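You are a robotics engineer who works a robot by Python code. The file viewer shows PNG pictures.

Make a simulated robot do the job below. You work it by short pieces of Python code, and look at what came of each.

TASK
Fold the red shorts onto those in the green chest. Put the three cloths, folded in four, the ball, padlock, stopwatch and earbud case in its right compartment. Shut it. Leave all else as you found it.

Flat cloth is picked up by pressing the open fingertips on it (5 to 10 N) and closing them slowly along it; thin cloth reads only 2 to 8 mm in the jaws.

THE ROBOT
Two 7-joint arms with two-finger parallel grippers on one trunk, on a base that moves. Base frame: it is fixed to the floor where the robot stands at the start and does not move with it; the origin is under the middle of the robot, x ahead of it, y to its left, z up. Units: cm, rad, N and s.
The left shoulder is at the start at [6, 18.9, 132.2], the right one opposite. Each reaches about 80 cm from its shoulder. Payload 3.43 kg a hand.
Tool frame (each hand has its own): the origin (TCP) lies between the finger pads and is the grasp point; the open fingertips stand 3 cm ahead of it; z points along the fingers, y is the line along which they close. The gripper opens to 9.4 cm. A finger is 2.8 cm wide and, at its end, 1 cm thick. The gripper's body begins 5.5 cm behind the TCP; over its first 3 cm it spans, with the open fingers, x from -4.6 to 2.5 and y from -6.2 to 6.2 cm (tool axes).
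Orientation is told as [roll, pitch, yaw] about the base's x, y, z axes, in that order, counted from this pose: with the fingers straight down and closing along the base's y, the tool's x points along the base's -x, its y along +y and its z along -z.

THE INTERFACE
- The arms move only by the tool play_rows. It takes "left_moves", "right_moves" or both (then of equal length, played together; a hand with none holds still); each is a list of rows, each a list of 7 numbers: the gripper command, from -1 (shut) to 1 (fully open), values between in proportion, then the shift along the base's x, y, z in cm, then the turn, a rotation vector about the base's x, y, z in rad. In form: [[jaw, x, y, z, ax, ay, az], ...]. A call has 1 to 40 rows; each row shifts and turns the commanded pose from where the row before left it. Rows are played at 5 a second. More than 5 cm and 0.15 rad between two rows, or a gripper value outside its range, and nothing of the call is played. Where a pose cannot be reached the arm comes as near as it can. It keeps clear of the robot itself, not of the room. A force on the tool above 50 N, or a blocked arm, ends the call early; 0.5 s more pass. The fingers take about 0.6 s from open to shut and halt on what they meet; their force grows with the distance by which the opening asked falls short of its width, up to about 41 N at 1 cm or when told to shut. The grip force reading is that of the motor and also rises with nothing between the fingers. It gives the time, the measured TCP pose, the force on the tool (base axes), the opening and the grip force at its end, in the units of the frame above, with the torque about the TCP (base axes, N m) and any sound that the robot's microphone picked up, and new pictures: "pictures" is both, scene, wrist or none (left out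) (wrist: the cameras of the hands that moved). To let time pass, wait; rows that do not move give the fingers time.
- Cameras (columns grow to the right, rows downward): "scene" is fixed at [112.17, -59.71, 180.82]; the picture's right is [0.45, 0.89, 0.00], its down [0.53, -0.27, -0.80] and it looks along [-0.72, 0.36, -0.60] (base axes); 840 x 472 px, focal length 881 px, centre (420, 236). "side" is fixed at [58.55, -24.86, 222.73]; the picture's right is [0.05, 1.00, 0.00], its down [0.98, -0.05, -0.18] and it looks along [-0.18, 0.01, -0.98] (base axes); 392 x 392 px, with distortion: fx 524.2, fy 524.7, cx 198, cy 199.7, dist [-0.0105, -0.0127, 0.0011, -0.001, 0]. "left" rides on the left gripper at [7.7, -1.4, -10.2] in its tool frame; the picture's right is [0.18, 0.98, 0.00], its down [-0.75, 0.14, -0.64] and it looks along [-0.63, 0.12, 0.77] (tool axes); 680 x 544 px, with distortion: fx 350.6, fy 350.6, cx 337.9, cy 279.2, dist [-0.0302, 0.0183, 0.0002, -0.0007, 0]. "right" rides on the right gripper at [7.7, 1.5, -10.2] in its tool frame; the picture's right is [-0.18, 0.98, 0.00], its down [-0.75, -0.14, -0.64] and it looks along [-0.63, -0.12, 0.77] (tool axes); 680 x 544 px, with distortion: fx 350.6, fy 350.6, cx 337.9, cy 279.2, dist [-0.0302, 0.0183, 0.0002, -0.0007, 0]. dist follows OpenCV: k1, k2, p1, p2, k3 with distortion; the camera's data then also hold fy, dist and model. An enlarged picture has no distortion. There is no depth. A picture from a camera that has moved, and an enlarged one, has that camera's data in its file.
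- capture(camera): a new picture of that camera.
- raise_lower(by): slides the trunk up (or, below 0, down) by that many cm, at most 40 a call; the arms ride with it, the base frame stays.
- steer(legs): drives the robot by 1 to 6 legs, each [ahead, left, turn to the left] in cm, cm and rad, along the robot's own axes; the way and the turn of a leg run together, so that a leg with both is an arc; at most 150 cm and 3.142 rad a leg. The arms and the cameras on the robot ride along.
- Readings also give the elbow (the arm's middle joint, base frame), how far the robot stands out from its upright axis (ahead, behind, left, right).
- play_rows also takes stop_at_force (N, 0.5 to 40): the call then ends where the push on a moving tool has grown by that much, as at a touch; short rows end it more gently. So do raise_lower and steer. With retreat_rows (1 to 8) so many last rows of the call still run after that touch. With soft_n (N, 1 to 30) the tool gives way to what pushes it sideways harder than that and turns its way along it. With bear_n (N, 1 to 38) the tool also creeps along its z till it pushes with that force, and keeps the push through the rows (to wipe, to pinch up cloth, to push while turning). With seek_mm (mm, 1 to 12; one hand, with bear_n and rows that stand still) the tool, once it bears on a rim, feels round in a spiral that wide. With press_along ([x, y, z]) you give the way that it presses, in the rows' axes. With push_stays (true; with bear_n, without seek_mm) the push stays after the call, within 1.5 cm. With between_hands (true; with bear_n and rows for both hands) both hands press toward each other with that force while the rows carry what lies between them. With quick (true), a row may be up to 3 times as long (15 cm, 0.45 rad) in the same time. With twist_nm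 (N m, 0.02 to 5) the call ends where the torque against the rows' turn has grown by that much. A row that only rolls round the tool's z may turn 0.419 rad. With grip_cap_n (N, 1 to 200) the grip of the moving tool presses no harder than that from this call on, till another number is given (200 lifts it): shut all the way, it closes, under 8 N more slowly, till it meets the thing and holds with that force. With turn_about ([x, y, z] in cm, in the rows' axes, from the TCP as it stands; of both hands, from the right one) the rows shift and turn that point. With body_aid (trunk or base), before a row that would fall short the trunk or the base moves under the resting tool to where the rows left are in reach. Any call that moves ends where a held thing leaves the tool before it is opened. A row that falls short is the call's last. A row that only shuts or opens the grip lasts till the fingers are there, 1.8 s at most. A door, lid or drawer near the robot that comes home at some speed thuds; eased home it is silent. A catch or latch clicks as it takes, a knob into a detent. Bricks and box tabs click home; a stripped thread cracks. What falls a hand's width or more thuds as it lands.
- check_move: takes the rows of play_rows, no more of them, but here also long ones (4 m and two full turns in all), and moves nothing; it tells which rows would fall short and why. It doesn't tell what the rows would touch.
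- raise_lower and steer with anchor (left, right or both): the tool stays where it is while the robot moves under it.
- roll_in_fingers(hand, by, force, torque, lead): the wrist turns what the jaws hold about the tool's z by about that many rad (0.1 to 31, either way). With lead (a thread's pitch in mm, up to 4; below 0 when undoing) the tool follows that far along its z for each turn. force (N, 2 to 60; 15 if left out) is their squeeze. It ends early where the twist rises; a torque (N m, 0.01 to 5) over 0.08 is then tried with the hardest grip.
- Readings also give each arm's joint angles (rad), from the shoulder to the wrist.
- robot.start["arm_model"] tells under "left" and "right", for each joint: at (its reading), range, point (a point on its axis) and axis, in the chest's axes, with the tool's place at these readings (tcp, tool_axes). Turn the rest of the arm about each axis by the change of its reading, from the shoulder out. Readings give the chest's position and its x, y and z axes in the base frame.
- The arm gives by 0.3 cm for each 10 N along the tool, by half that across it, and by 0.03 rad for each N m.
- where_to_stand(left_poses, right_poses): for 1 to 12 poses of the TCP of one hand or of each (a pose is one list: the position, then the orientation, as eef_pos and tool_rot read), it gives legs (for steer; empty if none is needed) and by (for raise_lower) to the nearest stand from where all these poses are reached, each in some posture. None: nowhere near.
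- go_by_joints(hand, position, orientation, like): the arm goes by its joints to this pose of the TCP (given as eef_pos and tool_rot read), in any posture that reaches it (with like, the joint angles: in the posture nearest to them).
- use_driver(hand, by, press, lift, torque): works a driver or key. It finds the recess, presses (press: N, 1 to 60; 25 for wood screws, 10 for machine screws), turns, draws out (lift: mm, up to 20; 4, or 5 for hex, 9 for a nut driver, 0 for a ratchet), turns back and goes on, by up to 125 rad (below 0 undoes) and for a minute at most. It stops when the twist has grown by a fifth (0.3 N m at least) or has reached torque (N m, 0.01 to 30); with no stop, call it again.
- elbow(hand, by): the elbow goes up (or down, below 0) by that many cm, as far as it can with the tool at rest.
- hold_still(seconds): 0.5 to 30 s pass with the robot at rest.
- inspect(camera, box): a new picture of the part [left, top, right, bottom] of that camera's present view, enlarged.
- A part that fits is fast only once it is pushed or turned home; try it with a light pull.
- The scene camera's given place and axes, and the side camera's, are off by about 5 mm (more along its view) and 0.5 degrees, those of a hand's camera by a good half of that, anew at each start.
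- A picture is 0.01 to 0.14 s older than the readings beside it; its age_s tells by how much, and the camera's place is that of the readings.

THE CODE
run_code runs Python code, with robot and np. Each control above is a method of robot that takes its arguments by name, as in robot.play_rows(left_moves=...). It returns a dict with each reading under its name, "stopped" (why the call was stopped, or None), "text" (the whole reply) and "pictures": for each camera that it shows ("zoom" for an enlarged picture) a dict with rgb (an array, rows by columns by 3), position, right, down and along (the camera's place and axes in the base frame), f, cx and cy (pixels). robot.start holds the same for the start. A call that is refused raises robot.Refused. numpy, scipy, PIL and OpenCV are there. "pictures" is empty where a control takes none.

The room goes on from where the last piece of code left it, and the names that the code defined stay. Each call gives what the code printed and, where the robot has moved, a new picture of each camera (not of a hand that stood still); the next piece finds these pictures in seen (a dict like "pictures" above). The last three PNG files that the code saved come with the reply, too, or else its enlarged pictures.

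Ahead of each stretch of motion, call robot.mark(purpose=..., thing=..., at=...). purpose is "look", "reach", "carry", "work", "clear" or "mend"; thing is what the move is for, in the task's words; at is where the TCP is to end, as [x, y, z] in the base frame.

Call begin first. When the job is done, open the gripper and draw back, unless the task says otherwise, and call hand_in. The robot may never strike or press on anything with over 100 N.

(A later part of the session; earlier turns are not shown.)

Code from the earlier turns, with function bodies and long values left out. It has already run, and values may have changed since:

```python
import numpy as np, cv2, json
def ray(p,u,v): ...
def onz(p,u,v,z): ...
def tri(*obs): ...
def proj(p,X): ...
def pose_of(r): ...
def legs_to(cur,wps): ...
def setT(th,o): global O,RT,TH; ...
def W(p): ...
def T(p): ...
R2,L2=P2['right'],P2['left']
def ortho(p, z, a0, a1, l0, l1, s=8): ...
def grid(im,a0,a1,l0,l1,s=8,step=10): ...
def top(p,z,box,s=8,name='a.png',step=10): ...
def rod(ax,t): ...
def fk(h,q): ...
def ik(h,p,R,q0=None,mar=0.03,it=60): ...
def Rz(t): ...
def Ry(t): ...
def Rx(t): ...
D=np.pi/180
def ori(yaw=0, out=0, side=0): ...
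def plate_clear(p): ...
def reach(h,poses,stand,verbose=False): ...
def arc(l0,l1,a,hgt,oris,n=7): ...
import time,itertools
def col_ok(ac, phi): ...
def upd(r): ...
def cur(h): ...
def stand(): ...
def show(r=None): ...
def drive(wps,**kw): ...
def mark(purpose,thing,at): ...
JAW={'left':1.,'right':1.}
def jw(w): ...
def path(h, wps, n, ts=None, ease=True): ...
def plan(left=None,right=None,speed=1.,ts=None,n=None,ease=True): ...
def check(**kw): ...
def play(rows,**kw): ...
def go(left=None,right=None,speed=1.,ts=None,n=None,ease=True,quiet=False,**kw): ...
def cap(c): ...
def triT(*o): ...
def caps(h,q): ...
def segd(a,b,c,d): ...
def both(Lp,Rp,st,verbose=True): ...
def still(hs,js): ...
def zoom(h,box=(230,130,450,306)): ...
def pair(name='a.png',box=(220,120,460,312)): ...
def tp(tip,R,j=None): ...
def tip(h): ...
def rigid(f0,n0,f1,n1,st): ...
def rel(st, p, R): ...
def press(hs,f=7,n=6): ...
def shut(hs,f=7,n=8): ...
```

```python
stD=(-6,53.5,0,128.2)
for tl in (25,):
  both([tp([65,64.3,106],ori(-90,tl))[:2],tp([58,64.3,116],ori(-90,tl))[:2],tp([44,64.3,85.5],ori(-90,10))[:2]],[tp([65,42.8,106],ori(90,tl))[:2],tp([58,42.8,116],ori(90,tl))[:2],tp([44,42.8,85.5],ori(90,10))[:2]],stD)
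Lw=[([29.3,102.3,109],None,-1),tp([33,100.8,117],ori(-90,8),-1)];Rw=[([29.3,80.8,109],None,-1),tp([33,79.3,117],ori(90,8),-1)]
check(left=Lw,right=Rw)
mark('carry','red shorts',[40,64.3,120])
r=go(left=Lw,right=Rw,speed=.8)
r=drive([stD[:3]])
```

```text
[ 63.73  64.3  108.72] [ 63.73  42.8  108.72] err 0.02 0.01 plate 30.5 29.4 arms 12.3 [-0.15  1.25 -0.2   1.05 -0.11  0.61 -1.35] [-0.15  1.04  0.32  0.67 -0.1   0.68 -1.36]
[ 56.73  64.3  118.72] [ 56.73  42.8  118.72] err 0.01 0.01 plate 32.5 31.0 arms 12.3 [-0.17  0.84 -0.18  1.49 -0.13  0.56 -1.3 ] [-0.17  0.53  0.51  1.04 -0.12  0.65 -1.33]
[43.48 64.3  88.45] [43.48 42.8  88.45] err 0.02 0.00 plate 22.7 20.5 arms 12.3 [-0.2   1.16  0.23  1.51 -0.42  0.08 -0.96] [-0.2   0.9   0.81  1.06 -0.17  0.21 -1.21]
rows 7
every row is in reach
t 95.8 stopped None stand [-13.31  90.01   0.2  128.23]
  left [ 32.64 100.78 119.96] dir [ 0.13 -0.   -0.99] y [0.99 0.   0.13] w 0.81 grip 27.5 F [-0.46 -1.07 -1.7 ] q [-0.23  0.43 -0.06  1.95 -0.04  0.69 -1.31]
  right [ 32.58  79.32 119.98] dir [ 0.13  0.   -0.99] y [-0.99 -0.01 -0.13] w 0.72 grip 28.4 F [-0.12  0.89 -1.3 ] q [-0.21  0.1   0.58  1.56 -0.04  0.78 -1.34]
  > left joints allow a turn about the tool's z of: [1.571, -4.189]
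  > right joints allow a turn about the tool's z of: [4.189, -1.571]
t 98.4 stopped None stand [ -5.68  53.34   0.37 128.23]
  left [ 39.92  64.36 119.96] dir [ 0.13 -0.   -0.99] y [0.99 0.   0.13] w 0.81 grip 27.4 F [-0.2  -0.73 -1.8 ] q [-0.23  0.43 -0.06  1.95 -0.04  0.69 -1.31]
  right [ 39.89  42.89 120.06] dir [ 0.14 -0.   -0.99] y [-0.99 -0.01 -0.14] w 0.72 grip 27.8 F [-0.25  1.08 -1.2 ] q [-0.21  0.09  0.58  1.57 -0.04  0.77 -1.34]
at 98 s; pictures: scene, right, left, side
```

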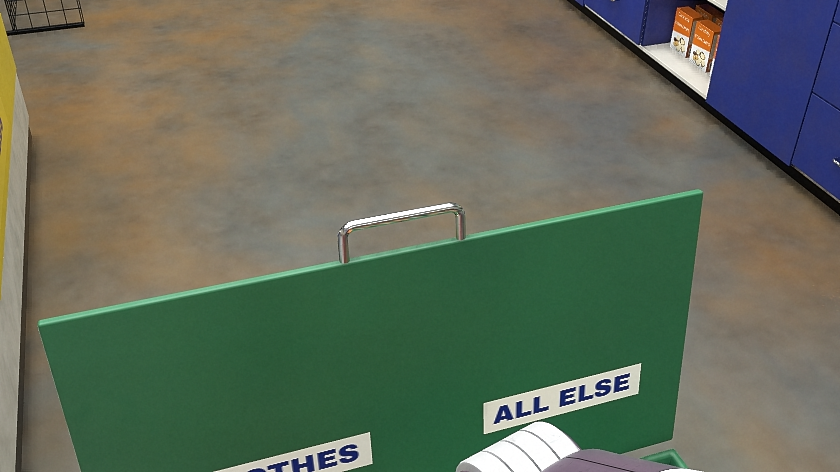

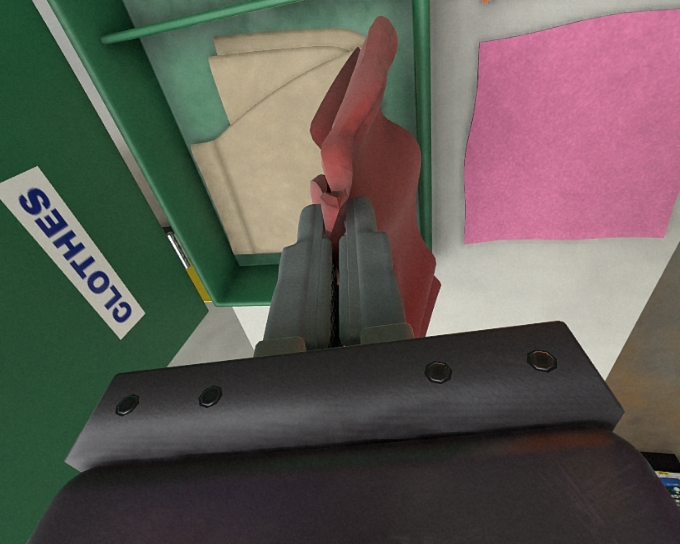

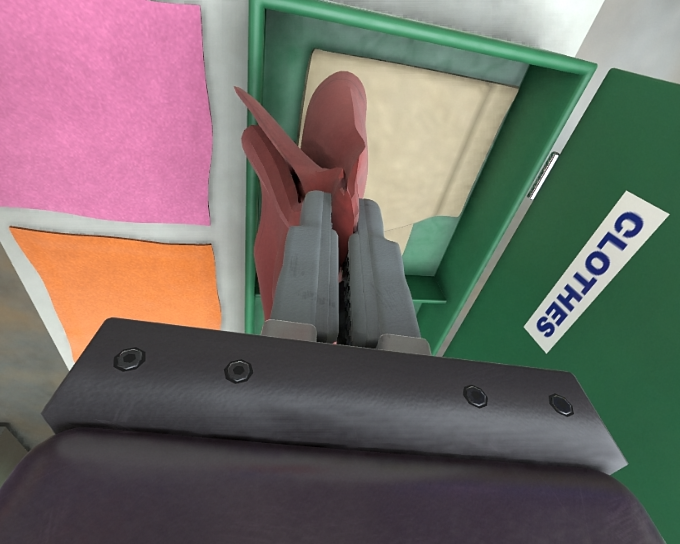

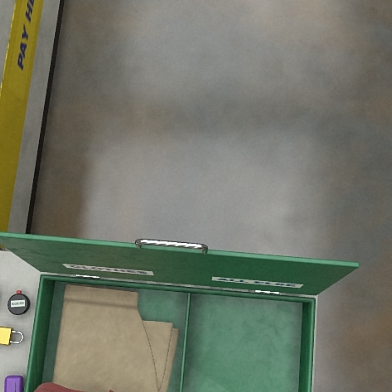

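```python
Lw=[tp([56,64.3,116],ori(-90,22),-1),tp([64.5,64.3,109],ori(-90,32),-1)];Rw=[tp([56,42.8,116],ori(90,22),-1),tp([64.5,42.8,109],ori(90,32),-1)]
check(left=Lw,right=Rw)
mark('carry','red shorts',Lw[-1][0])
r=go(left=Lw,right=Rw,speed=.7)
zs=robot.inspect(camera='side',box=[20,240,220,392])
```

```text
rows 8
every row is in reach
t 103.2 stopped None stand [ -5.68  53.34   0.37 128.23]
  left [ 62.88  64.02 111.58] dir [ 0.53 -0.   -0.85] y [ 0.85 -0.    0.53] w 0.78 grip 25.9 F [-0.37 -0.96 -2.3 ] q [-0.17  1.03 -0.07  1.25 -0.23  0.38 -1.22]
  right [ 62.97  42.57 111.44] dir [ 0.53  0.   -0.85] y [-0.85 -0.   -0.53] w 0.69 grip 27.8 F [ 0.15  1.13 -1.3 ] q [-0.14  0.8   0.45  0.9  -0.18  0.44 -1.29]
  > left joints allow a turn about the tool's z of: [1.745, -4.189]
  > right joints allow a turn about the tool's z of: [4.189, -1.745]
at 103 s; pictures: scene, right, left, side, 090_zoom.png
```

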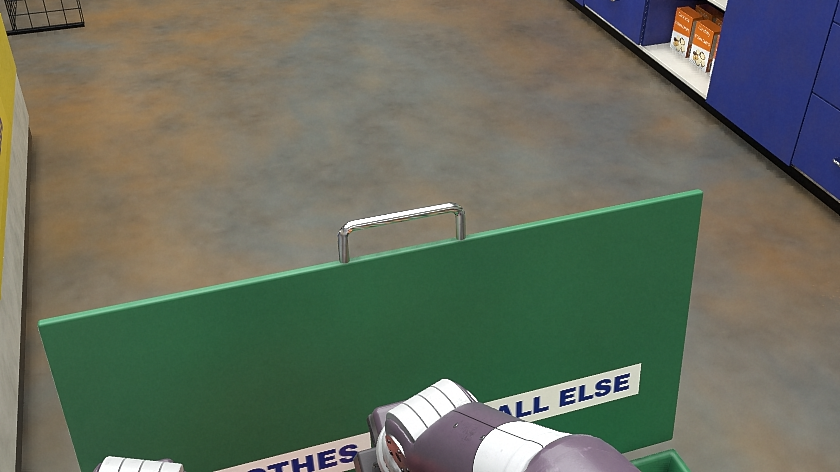

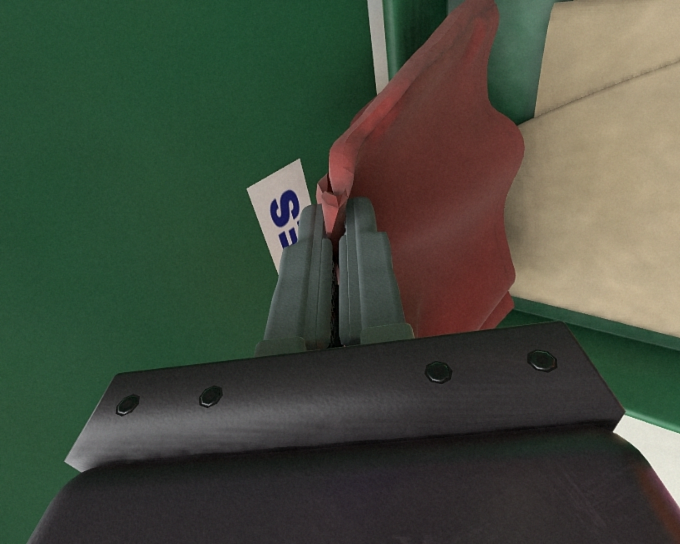

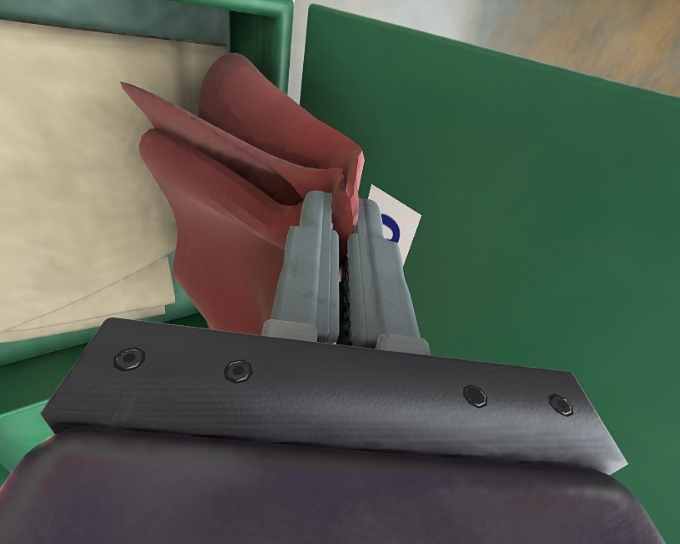

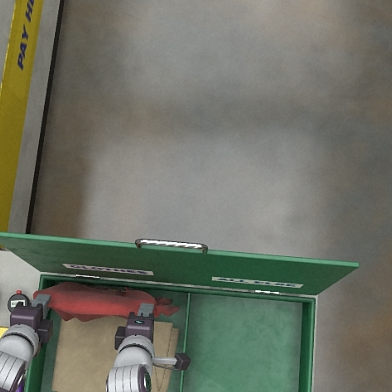

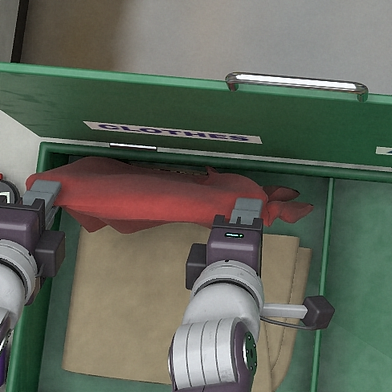

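```python
def two(pts,lL,lR,yL=-90,yR=90,j=-1):
    return [tp([a,lL,z],ori(yL,t),j) for a,z,t in pts],[tp([a,lR,z],ori(yR,t),j) for a,z,t in pts]
Lw,Rw=two([(67.2,106.5,33),(66,104,33),(61.5,103,31),(57,99.3,28)],64.3,42.8)
check(left=Lw,right=Rw)
mark('carry','red shorts',Lw[-1][0])
r=go(left=Lw,right=Rw,n=12)
zs=robot.inspect(camera='side',box=[20,240,220,392])
```

```text
rows 6
every row is in reach
t 108.1 stopped None stand [ -5.68  53.34   0.37 128.21]
  left [ 55.64  64.33 101.87] dir [ 0.47  0.   -0.88] y [ 0.88 -0.    0.47] w 0.78 grip 26.2 F [-0.72 -0.61 -1.6 ] q [-0.18  0.92  0.26  1.39 -0.73  0.13 -0.69]
  right [ 55.6   42.81 101.95] dir [ 0.48  0.   -0.88] y [-0.88  0.   -0.48] w 0.69 grip 28.1 F [-0.39  0.65 -0.9 ] q [-0.17  0.7   0.73  1.04 -0.44  0.2  -0.99]
  > left joints allow a turn about the tool's z of: [2.443, -4.189]
  > right joints allow a turn about the tool's z of: [4.189, -2.618]
at 108 s; pictures: scene, right, left, side, 094_zoom.png
```

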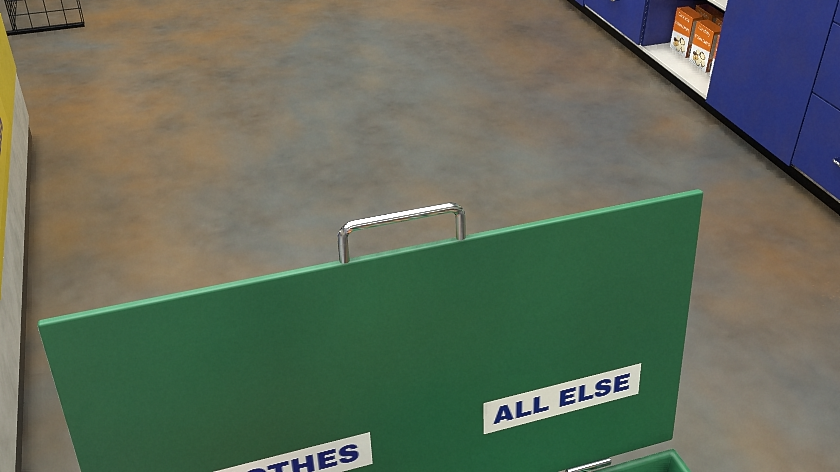

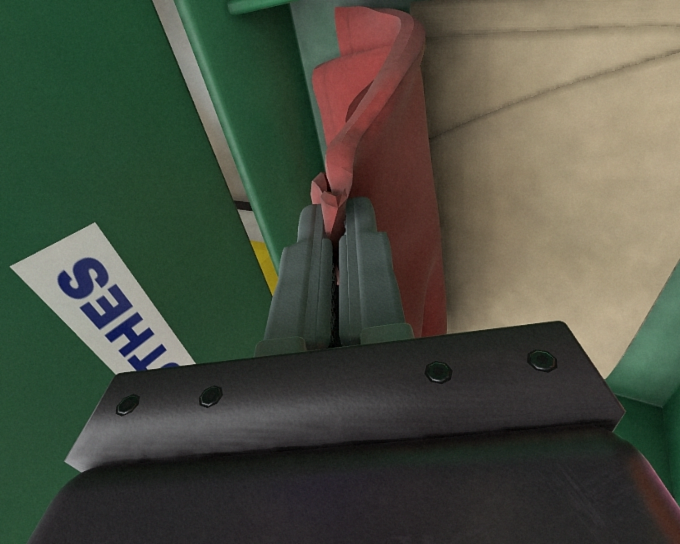

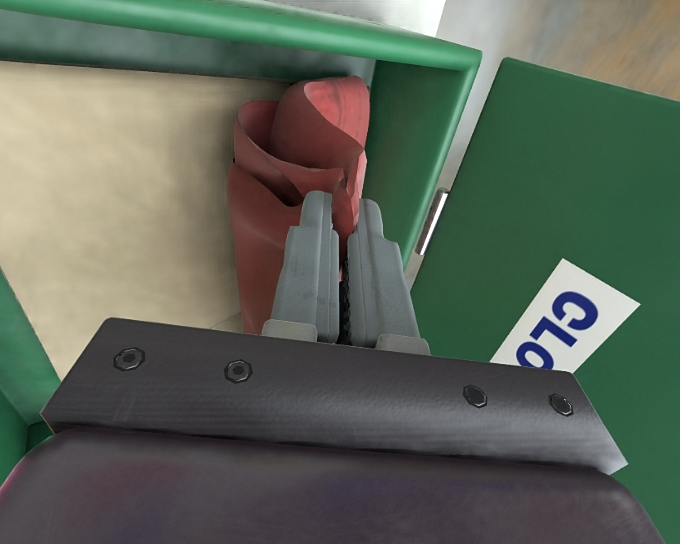

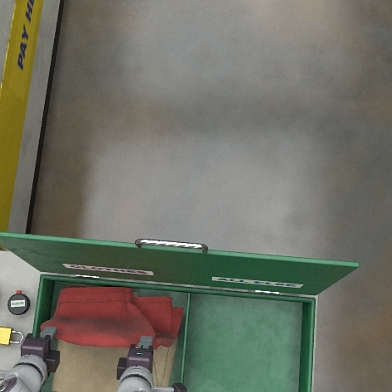

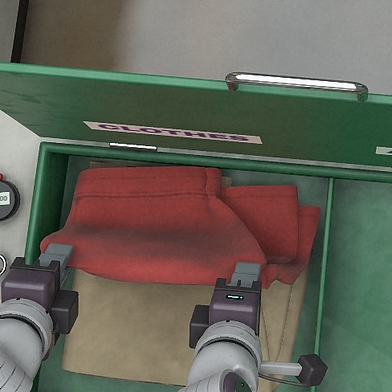

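```python
Lw,Rw=two([(50.5,93,20),(45.8,88,11),(44.0,86.3,8)],64.3,42.8)
check(left=Lw,right=Rw)
mark('carry','red shorts',Lw[-1][0])
r=go(left=Lw,right=Rw,n=10)
zs=robot.inspect(camera='side',box=[20,240,220,392])
```

```text
rows 6
every row is in reach
t 110.9 stopped None stand [ -5.68  53.34   0.37 128.22]
  left [43.67 64.31 89.48] dir [ 0.15 -0.   -0.99] y [0.99 0.01 0.15] w 0.81 grip 27.2 F [ 1.98 -0.43  2.2 ] q [-0.2   1.22  0.04  1.63 -0.24  0.1  -1.13]
  right [43.62 42.81 89.32] dir [ 0.14 -0.   -0.99] y [-0.99 -0.   -0.14] w 0.69 grip 27.5 F [1.56 0.42 1.2 ] q [-0.19  0.92  0.67  1.19 -0.13  0.22 -1.24]
  > left joints allow a turn about the tool's z of: [1.92, -4.189]
  > right joints allow a turn about the tool's z of: [4.189, -1.745]
at 111 s; pictures: scene, right, left, side, 098_zoom.png
```

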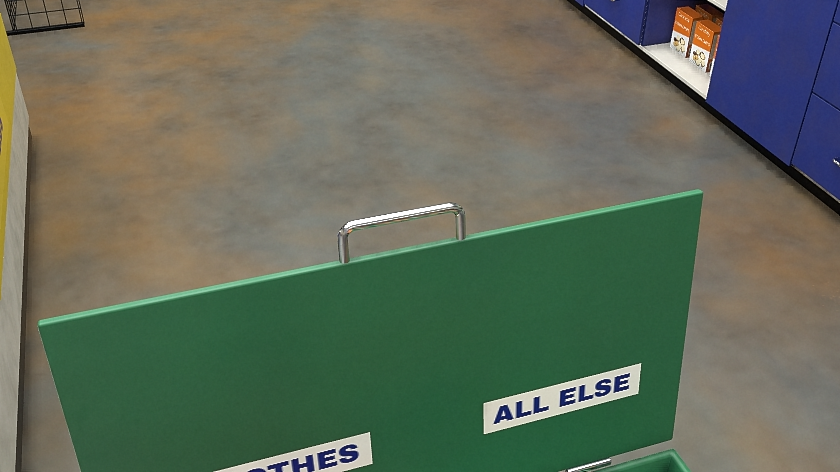

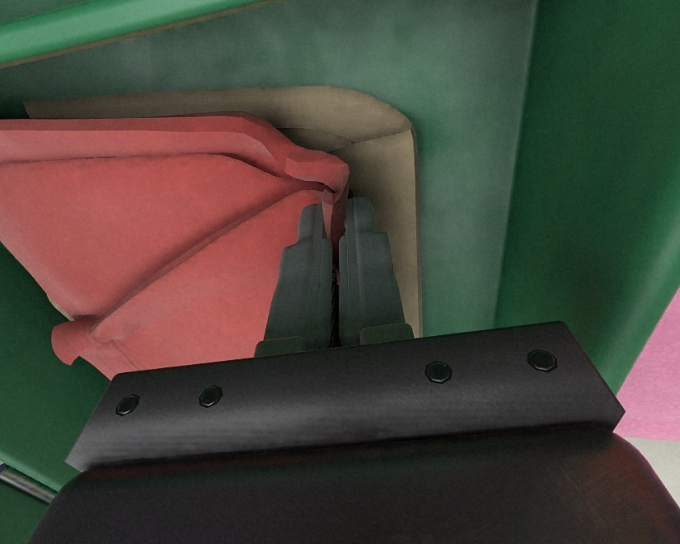

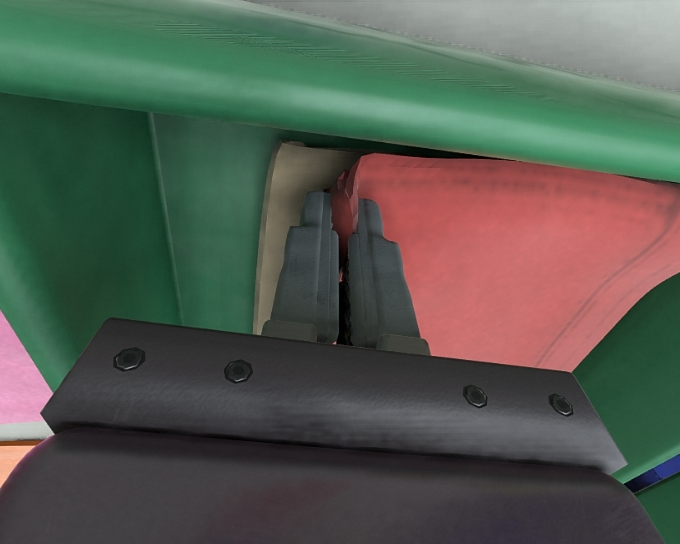

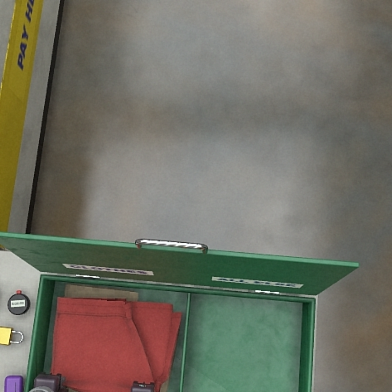

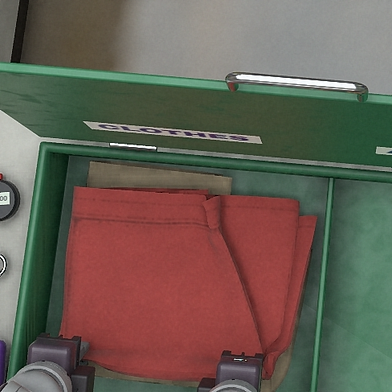

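```python
Lw,Rw=two([(43.6,87.1,8)],64.3,42.8,j=jw(3.6))
mark('clear','red shorts',[41,64.3,103])
r=go(left=Lw,right=Rw,n=4,quiet=True)
Lw,Rw=two([(41.4,88.8,6),(40.5,93,4),(40,101,0)],64.3,42.8,j=jw(3.6))
r=go(left=Lw,right=Rw,n=8)
zs=robot.inspect(camera='side',box=[20,240,220,392])
```

```text
t 114.2 stopped None stand [ -5.68  53.34   0.37 128.22]
  left [ 39.98  64.27 104.03] dir [-0.    0.01 -1.  ] y [1. 0. 0.] w 3.54 grip 0.1 F [ 0.01 -0.1  -0.4 ] q [-0.21  0.83 -0.02  1.88 -0.01  0.45 -1.35]
  right [ 39.97  42.73 104.03] dir [ 0. -0. -1.] y [-1.  0. -0.] w 3.57 grip 0.1 F [-0.09 -0.11 -0.5 ] q [-0.2   0.5   0.61  1.5  -0.01  0.53 -1.36]
  > left joints allow a turn about the tool's z of: [1.571, -4.363]
  > right joints allow a turn about the tool's z of: [4.363, -1.571]
at 114 s; pictures: scene, right, left, side, 102_zoom.png
```

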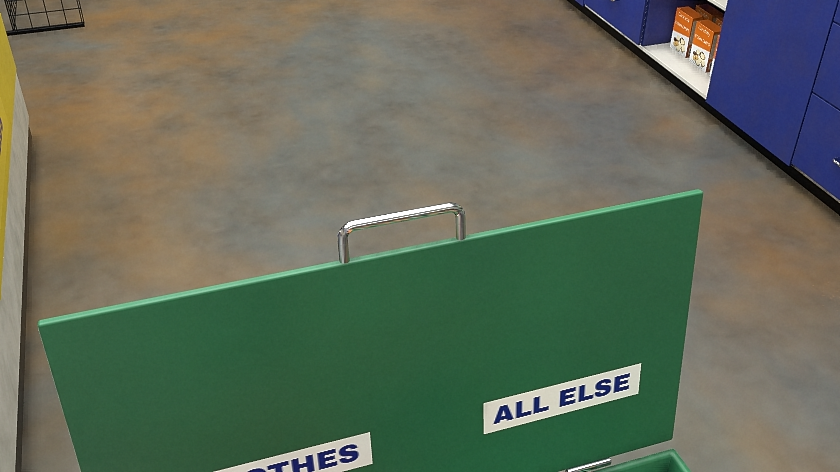

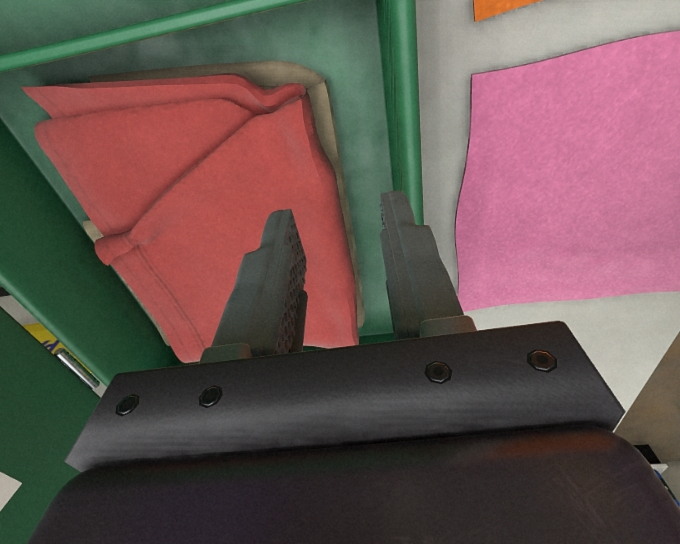

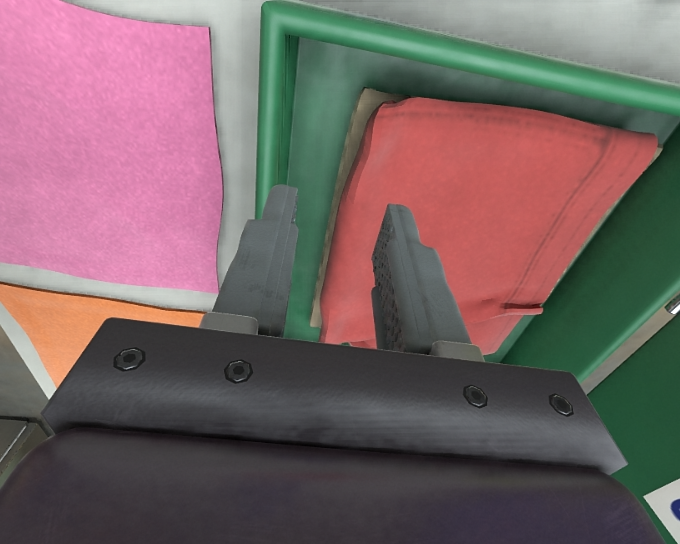

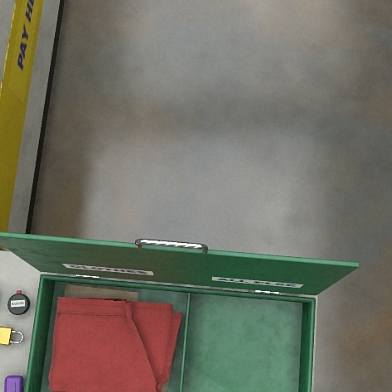

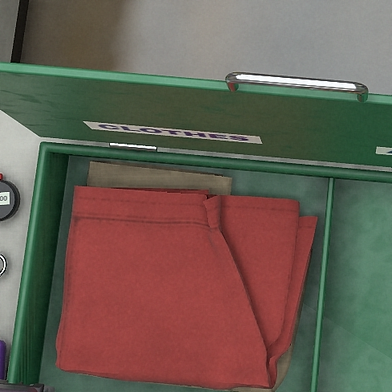

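```python
P9=dict(seen)
ZT=81.7
for n,(p,u,v) in {'orange NR':(R2,218,83),'orange NL':(R2,479,35.5),'orange FR':(R2,268,249),'orange NL(L)':(L2,237,4),'orange FR(L)':(L2,16,155),'orange FL(L)':(L2,228,195),'orange FL(R9)':(P9['right'],475,21),'orange FL(L9)':(P9['left'],213,314),'pink FR':(P9['right'],472,73),'pink FR(L)':(P9['left'],217,293),'pink FL':(P9['left'],210,27),'pink FL(R)':(P9['right'],459,310),'table corner':(R2,181,69)}.items():
    print(n,T(onz(p,u,v,81.9)))
def leg_clear(ac,lc,phi):
    out=[]
    for lg in([5,3],[5,168]):
        q=Rz(phi*D)[:2,:2].T@(np.array(lg)-[ac,lc]);out.append(np.linalg.norm([max(q[0]-27,-24-q[0],0),max(abs(q[1])-21,0)])-2)
    return min(out)
def foldposes(a,l0,l1,out=0,z=82):
    sg=np.sign(l0-l1);Rr=abs(l0-l1)/2;c=(l0+l1)/2
    return [tp([a,c+sg*Rr*x,z+Rr*h],ori(0,out,sg*s))[:2] for x,h,s in((1,0,0),(.6,.65,0),(0,.8,12),(-.6,.5,25),(-1,.1,35))]
t0=time.time();res=[]
far,near=foldposes(28.5,5,36.5,8),foldposes(4.7,5,36.5,0)
for who,phis in(('Lfar',(-15,-30)),('Rfar',(0,15,30))):
  for ac,lc,phi in itertools.product((-20,-24,-28),range(6,44,6),phis):
    if leg_clear(ac,lc,phi)<2:continue
    o=both(far,near,(ac,lc,phi,128.2),False) if who=='Lfar' else both(near,far,(ac,lc,phi,128.2),False)
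    res.append((round(float(o[:,:2].max()),2),round(float(o[:,2:4].min()),1),round(float(o[:,4].min()),1),who,ac,lc,phi,round(float(leg_clear(ac,lc,phi)),1)))
res.sort(key=lambda x:(max(x[0],.1),-min(x[1],x[2])));print(time.time()-t0);[print(x) for x in res[:14]];
```

```text
orange NR [ 2.53  5.36 81.9 ]
orange NL [ 2.78 39.47 81.9 ]
orange FR [29.64  4.28 81.9 ]
orange NL(L) [ 1.89 38.29 81.9 ]
orange FR(L) [29.89  3.36 81.9 ]
orange FL(L) [29.57 37.89 81.9 ]
orange FL(R9) [28.9  38.62 81.9 ]
orange FL(L9) [28.4  36.69 81.9 ]
pink FR [28.94 42.07 81.9 ]
pink FR(L) [29.04 40.58 81.9 ]
pink FL [29.28 68.14 81.9 ]
pink FL(R) [29.11 69.3  81.9 ]
table corner [ 0.16  1.19 81.9 ]
2.914628267288208
(0.03, -1.5, -0.7, 'Lfar', -20, 30, -15, 2.1)
(0.03, -2.3, -2.5, 'Rfar', -20, 30, 15, 9.6)
(0.03, -3.8, -3.6, 'Lfar', -20, 36, -30, 9.2)
(0.03, -3.2, -4.0, 'Rfar', -24, 24, 30, 9.7)
(0.03, -4.5, -8.8, 'Rfar', -20, 30, 30, 12.9)
(0.52, -4.5, -5.6, 'Rfar', -24, 30, 30, 14.9)
(0.98, -2.9, -3.2, 'Rfar', -20, 18, 30, 2.5)
(1.15, -4.5, -3.7, 'Rfar', -20, 36, 15, 15.3)
(1.28, -1.6, -0.8, 'Rfar', -20, 24, 15, 3.8)
(1.49, -1.3, 0.2, 'Rfar', -20, 36, 0, 10.0)
(1.6, -4.5, -6.3, 'Rfar', -20, 24, 30, 7.7)
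(1.66, -4.5, -6.6, 'Lfar', -20, 30, -30, 6.2)
(1.78, -2.0, -1.3, 'Lfar', -24, 36, -30, 12.6)
(2.12, -4.5, -3.6, 'Rfar', -28, 30, 30, 16.9)
at 114 s; pictures: none, as the robot has not moved
```

```python
stE=(-28.5,21.3,0,128.2)
def fb(l,yaw): return [tp([a,l,z],ori(yaw,t))[:2] for a,z,t in((27.6,82,0),(22,90,8),(15,92,18),(8,88,28),(4,83.5,32),(1,84,32))]
both(fb(36,-90),fb(6,90),stE)
mark('reach','orange cloth',[27.5,36,92])
r=drive([stE[:3]])
P10={h:cap(h) for h in('left','right')}
_=top(P10['left'],81.9,(-5,40,-5,50),16,'a.png',5);_=top(P10['right'],81.9,(-5,40,-5,50),16,'b.png',5)
```

```text
[27.6 36.  85. ] [27.6  6.  85. ] err 0.02 0.00 plate 26.7 25.9 arms 20.8 [-0.08  1.6  -0.11  1.05 -0.    0.61 -1.48] [-0.07  1.41  0.34  0.71  0.    0.68 -1.5 ]
[21.58 36.   92.97] [21.58  6.   92.97] err 0.01 0.01 plate 25.3 23.4 arms 20.8 [-0.1   1.12  0.04  1.68 -0.09  0.16 -1.38] [-0.08  0.81  0.71  1.22 -0.04  0.27 -1.45]
[14.07 36.   94.85] [14.07  6.   94.85] err 0.02 0.01 plate 17.1 16.1 arms 20.8 [-0.14  0.86  0.31  2.    0.13 -0.35 -1.56] [-0.11  0.39  1.13  1.44  0.27 -0.13 -1.73]
[ 6.59 36.   90.65] [ 6.59  6.   90.65] err 0.01 0.02 plate 6.3 6.5 arms 18.7 [-0.22  0.98  0.55  2.09  0.12 -0.95 -1.45] [-0.18  0.28  1.55  1.4   0.15 -0.58 -1.54]
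[ 2.41 36.   86.04] [ 2.41  6.   86.04] err 0.02 0.00 plate 3.0 3.2 arms 15.4 [-0.29  1.18  0.67  1.97  0.16 -1.22 -1.38] [-0.24  0.53  1.63  1.29  0.17 -0.86 -1.47]
[-0.59 36.   86.54] [-0.59  6.   86.54] err 0.00 0.00 plate 0.9 0.9 arms 12.5 [-0.37  1.19  0.73  2.01  0.2  -1.31 -1.31] [-0.31  0.54  1.63  1.39  0.2  -0.96 -1.42]
t 117.1 stopped None stand [-28.79  21.65  -0.15 128.24]
  left [ 17.07  31.8  104.08] dir [ 0.    0.01 -1.  ] y [ 1. -0. -0.] w 3.54 grip 0.1 F [ 0.14 -0.28 -0.2 ] q [-0.21  0.83 -0.02  1.88 -0.01  0.45 -1.35]
  right [ 16.93  10.37 104.07] dir [ 0.01 -0.   -1.  ] y [-1.    0.01 -0.01] w 3.57 grip 0.0 F [-0.37 -0.25 -0.1 ] q [-0.2   0.5   0.61  1.5  -0.01  0.53 -1.36]
at 117 s; pictures: scene, right, left, side, a.png, b.png
```

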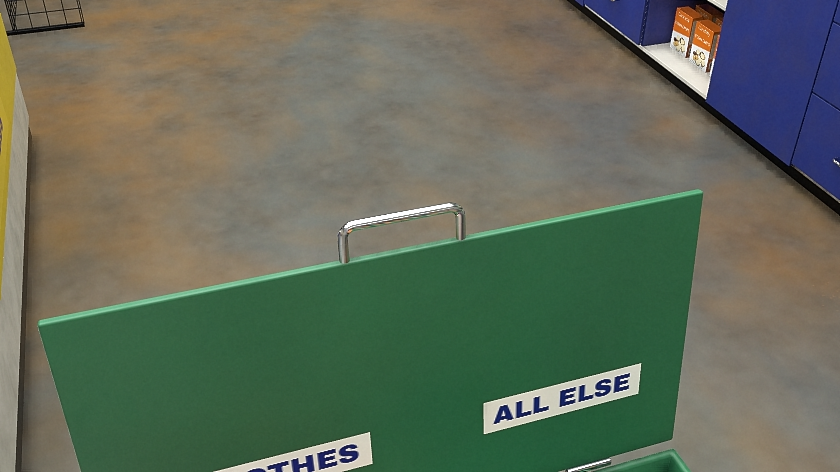

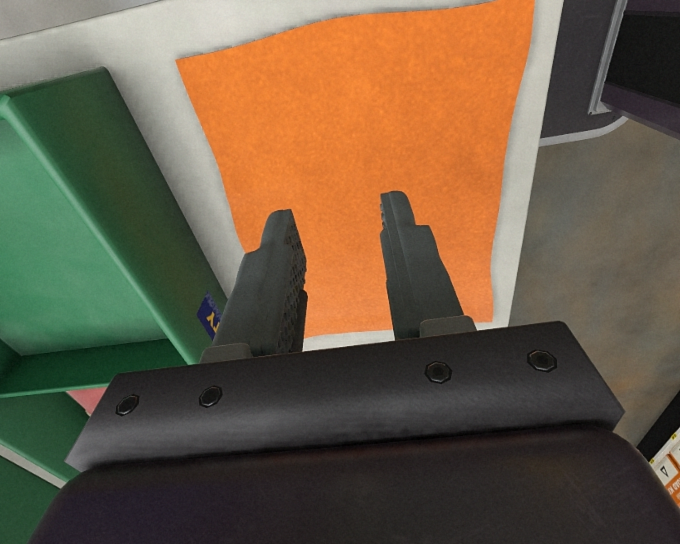

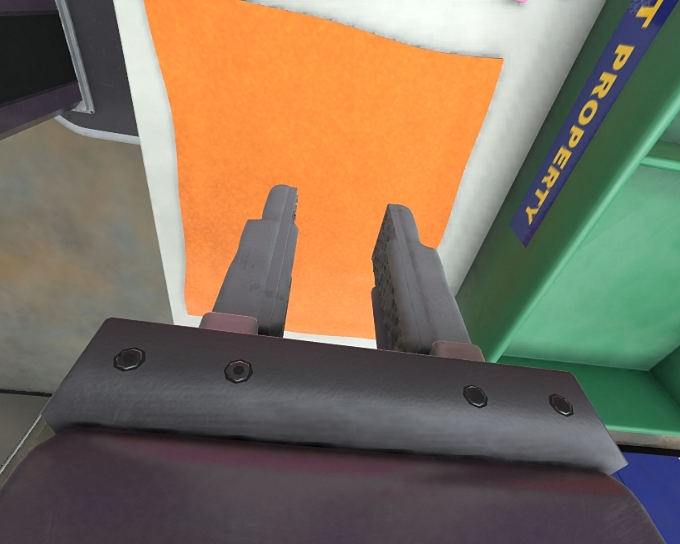

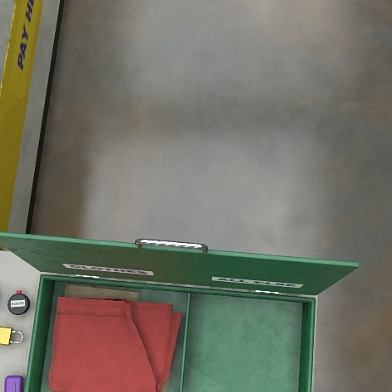

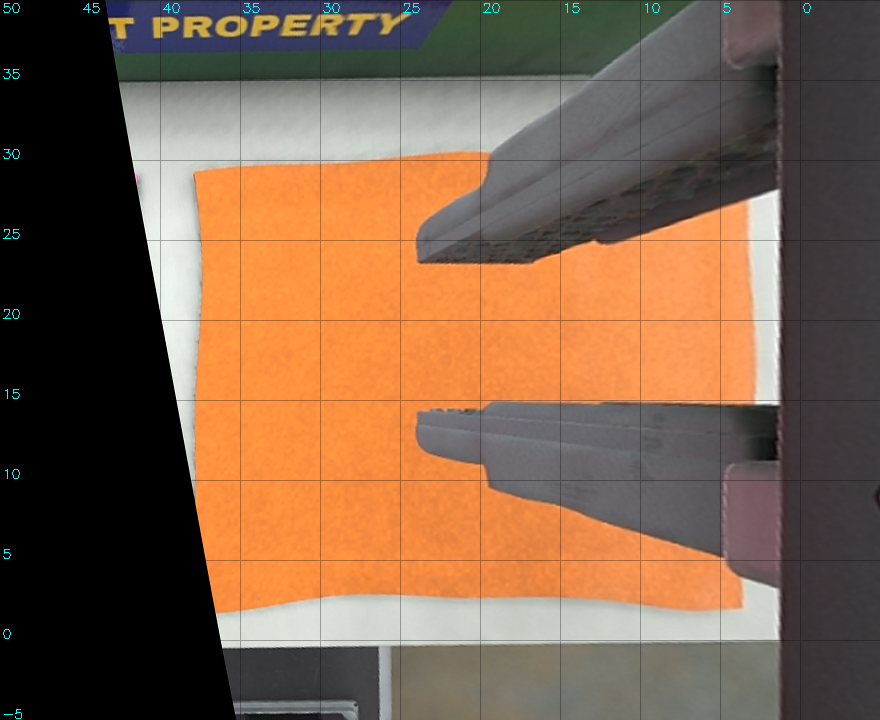

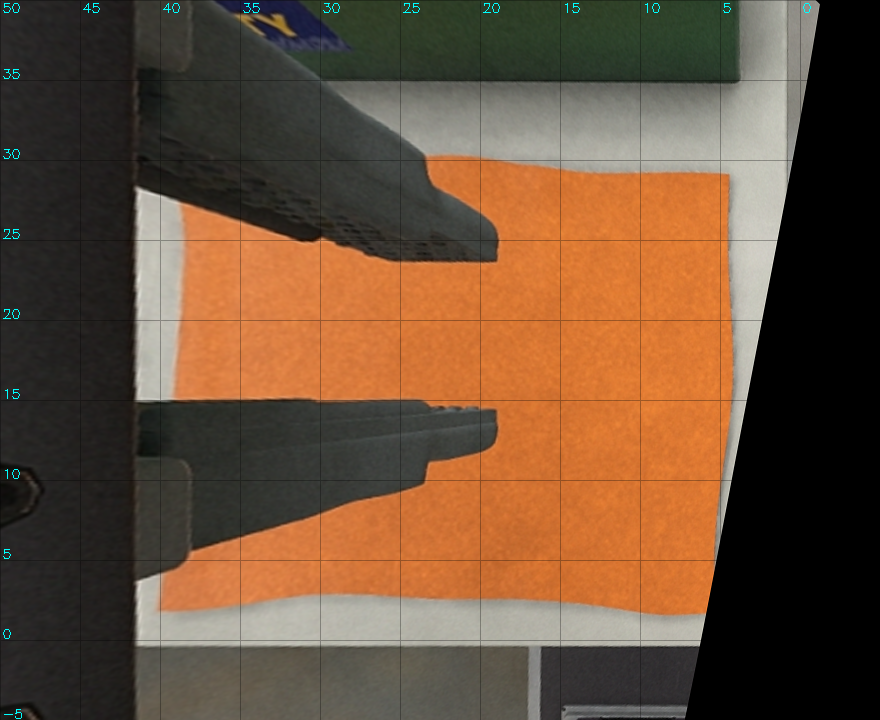

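```python
mark('reach','orange cloth',[27.5,36,85])
r=go(left=[([26,35.6,92],ori(-90),jw(4)),([27.5,36.0,85.8],ori(-90),jw(4))],right=[([26,6.6,92],ori(90),jw(4)),([27.4,6.2,85.8],ori(90),jw(4))],speed=.85)
r=press(['left','right'],7)
pair()
```

```text
t 119.2 stopped None stand [-28.79  21.66  -0.15 128.22]
  left [27.54 36.03 85.77] dir [-0.  0. -1.] y [ 1. -0. -0.] w 3.84 grip 0.1 F [-0.01  0.1  -0.2 ] q [-0.09  1.54 -0.07  1.07 -0.    0.6  -1.48]
  right [27.47  6.32 85.74] dir [-0. -0. -1.] y [-1. -0.  0.] w 3.87 grip 0.1 F [-0.42  0.14 -0.2 ] q [-0.07  1.37  0.35  0.76 -0.    0.66 -1.5 ]
  > left joints allow a turn about the tool's z of: [1.396, -4.363]
  > right joints allow a turn about the tool's z of: [4.363, -1.396]
t 120.5 stopped None stand [-28.79  21.66  -0.15 128.25]
  left [27.59 36.04 85.04] dir [ 0.  0. -1.] y [ 1. -0.  0.] w 3.84 grip 0.1 F [-1.02  0.06  7.5 ] q [-0.09  1.58 -0.08  1.03 -0.    0.61 -1.49]
  right [27.45  6.31 85.06] dir [-0. -0. -1.] y [-1. -0.  0.] w 3.87 grip 0.0 F [-0.61 -0.69  6.  ] q [-0.07  1.41  0.33  0.73 -0.01  0.67 -1.49]
  > left joints allow a turn about the tool's z of: [1.396, -4.363]
  > right joints allow a turn about the tool's z of: [4.363, -1.396]
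at 121 s; pictures: scene, right, left, side, a.png
```

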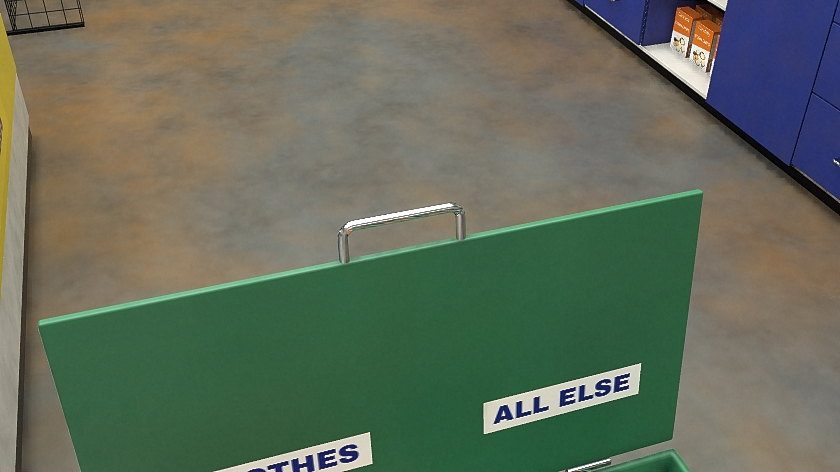

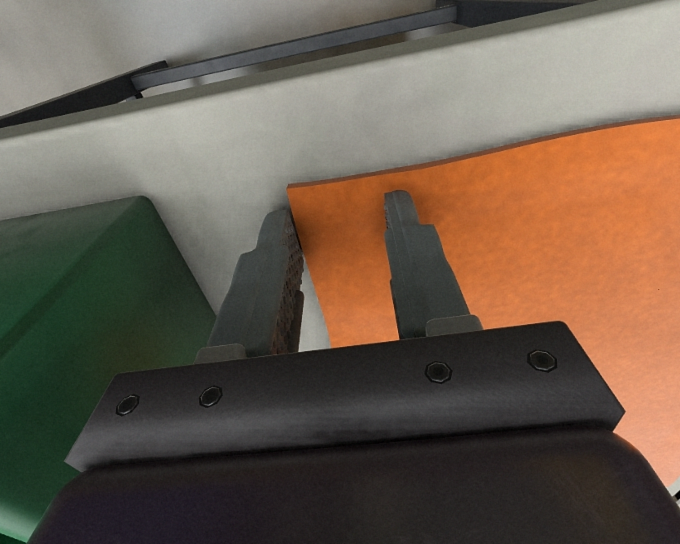

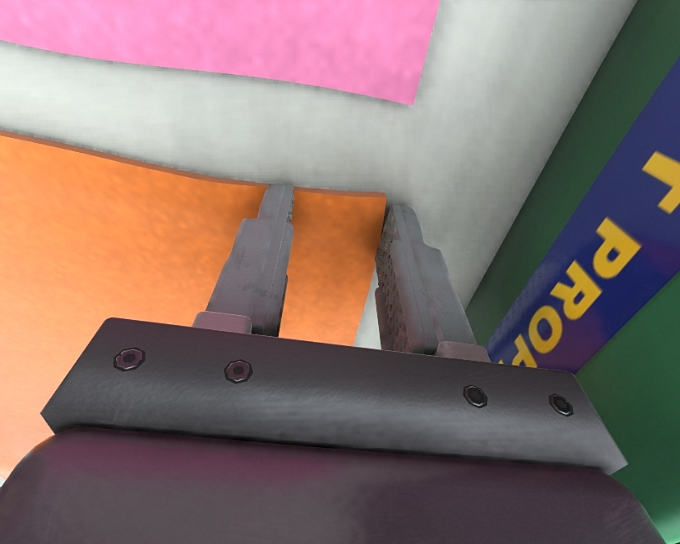

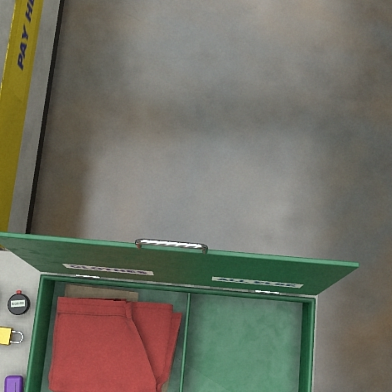

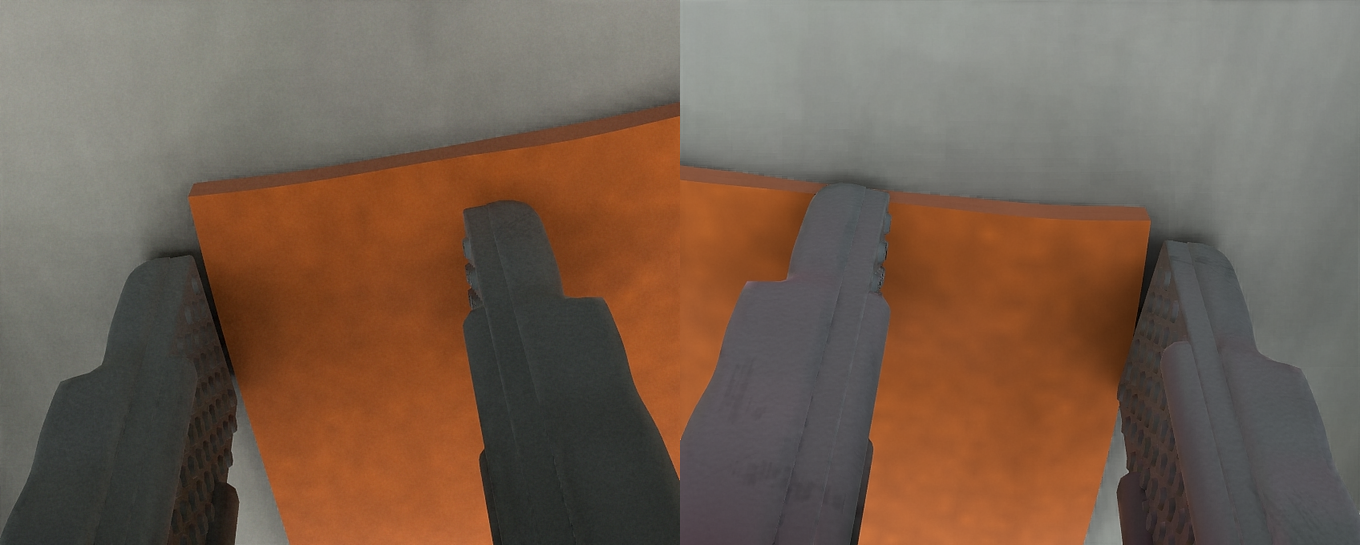

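```python
mark('work','orange cloth',[27.5,36,85])
r=shut(['left','right'],7,7)
pair()
```

```text
t 133.3 stopped None stand [-28.79  21.66  -0.15 128.23]
  left [27.63 36.04 85.  ] dir [-0.  0. -1.] y [1. 0. 0.] w 0.72 grip 8.8 F [0.92 0.63 7.  ] q [-0.09  1.58 -0.08  1.03 -0.01  0.61 -1.48]
  right [27.51  6.31 85.03] dir [-0.  0. -1.] y [-1. -0.  0.] w 0.66 grip 5.5 F [-0.03  0.2   7.1 ] q [-0.07  1.41  0.33  0.73  0.01  0.67 -1.51]
  > left joints allow a turn about the tool's z of: [1.396, -4.363]
  > right joints allow a turn about the tool's z of: [4.363, -1.396]
at 133 s; pictures: scene, right, left, side, a.png
```

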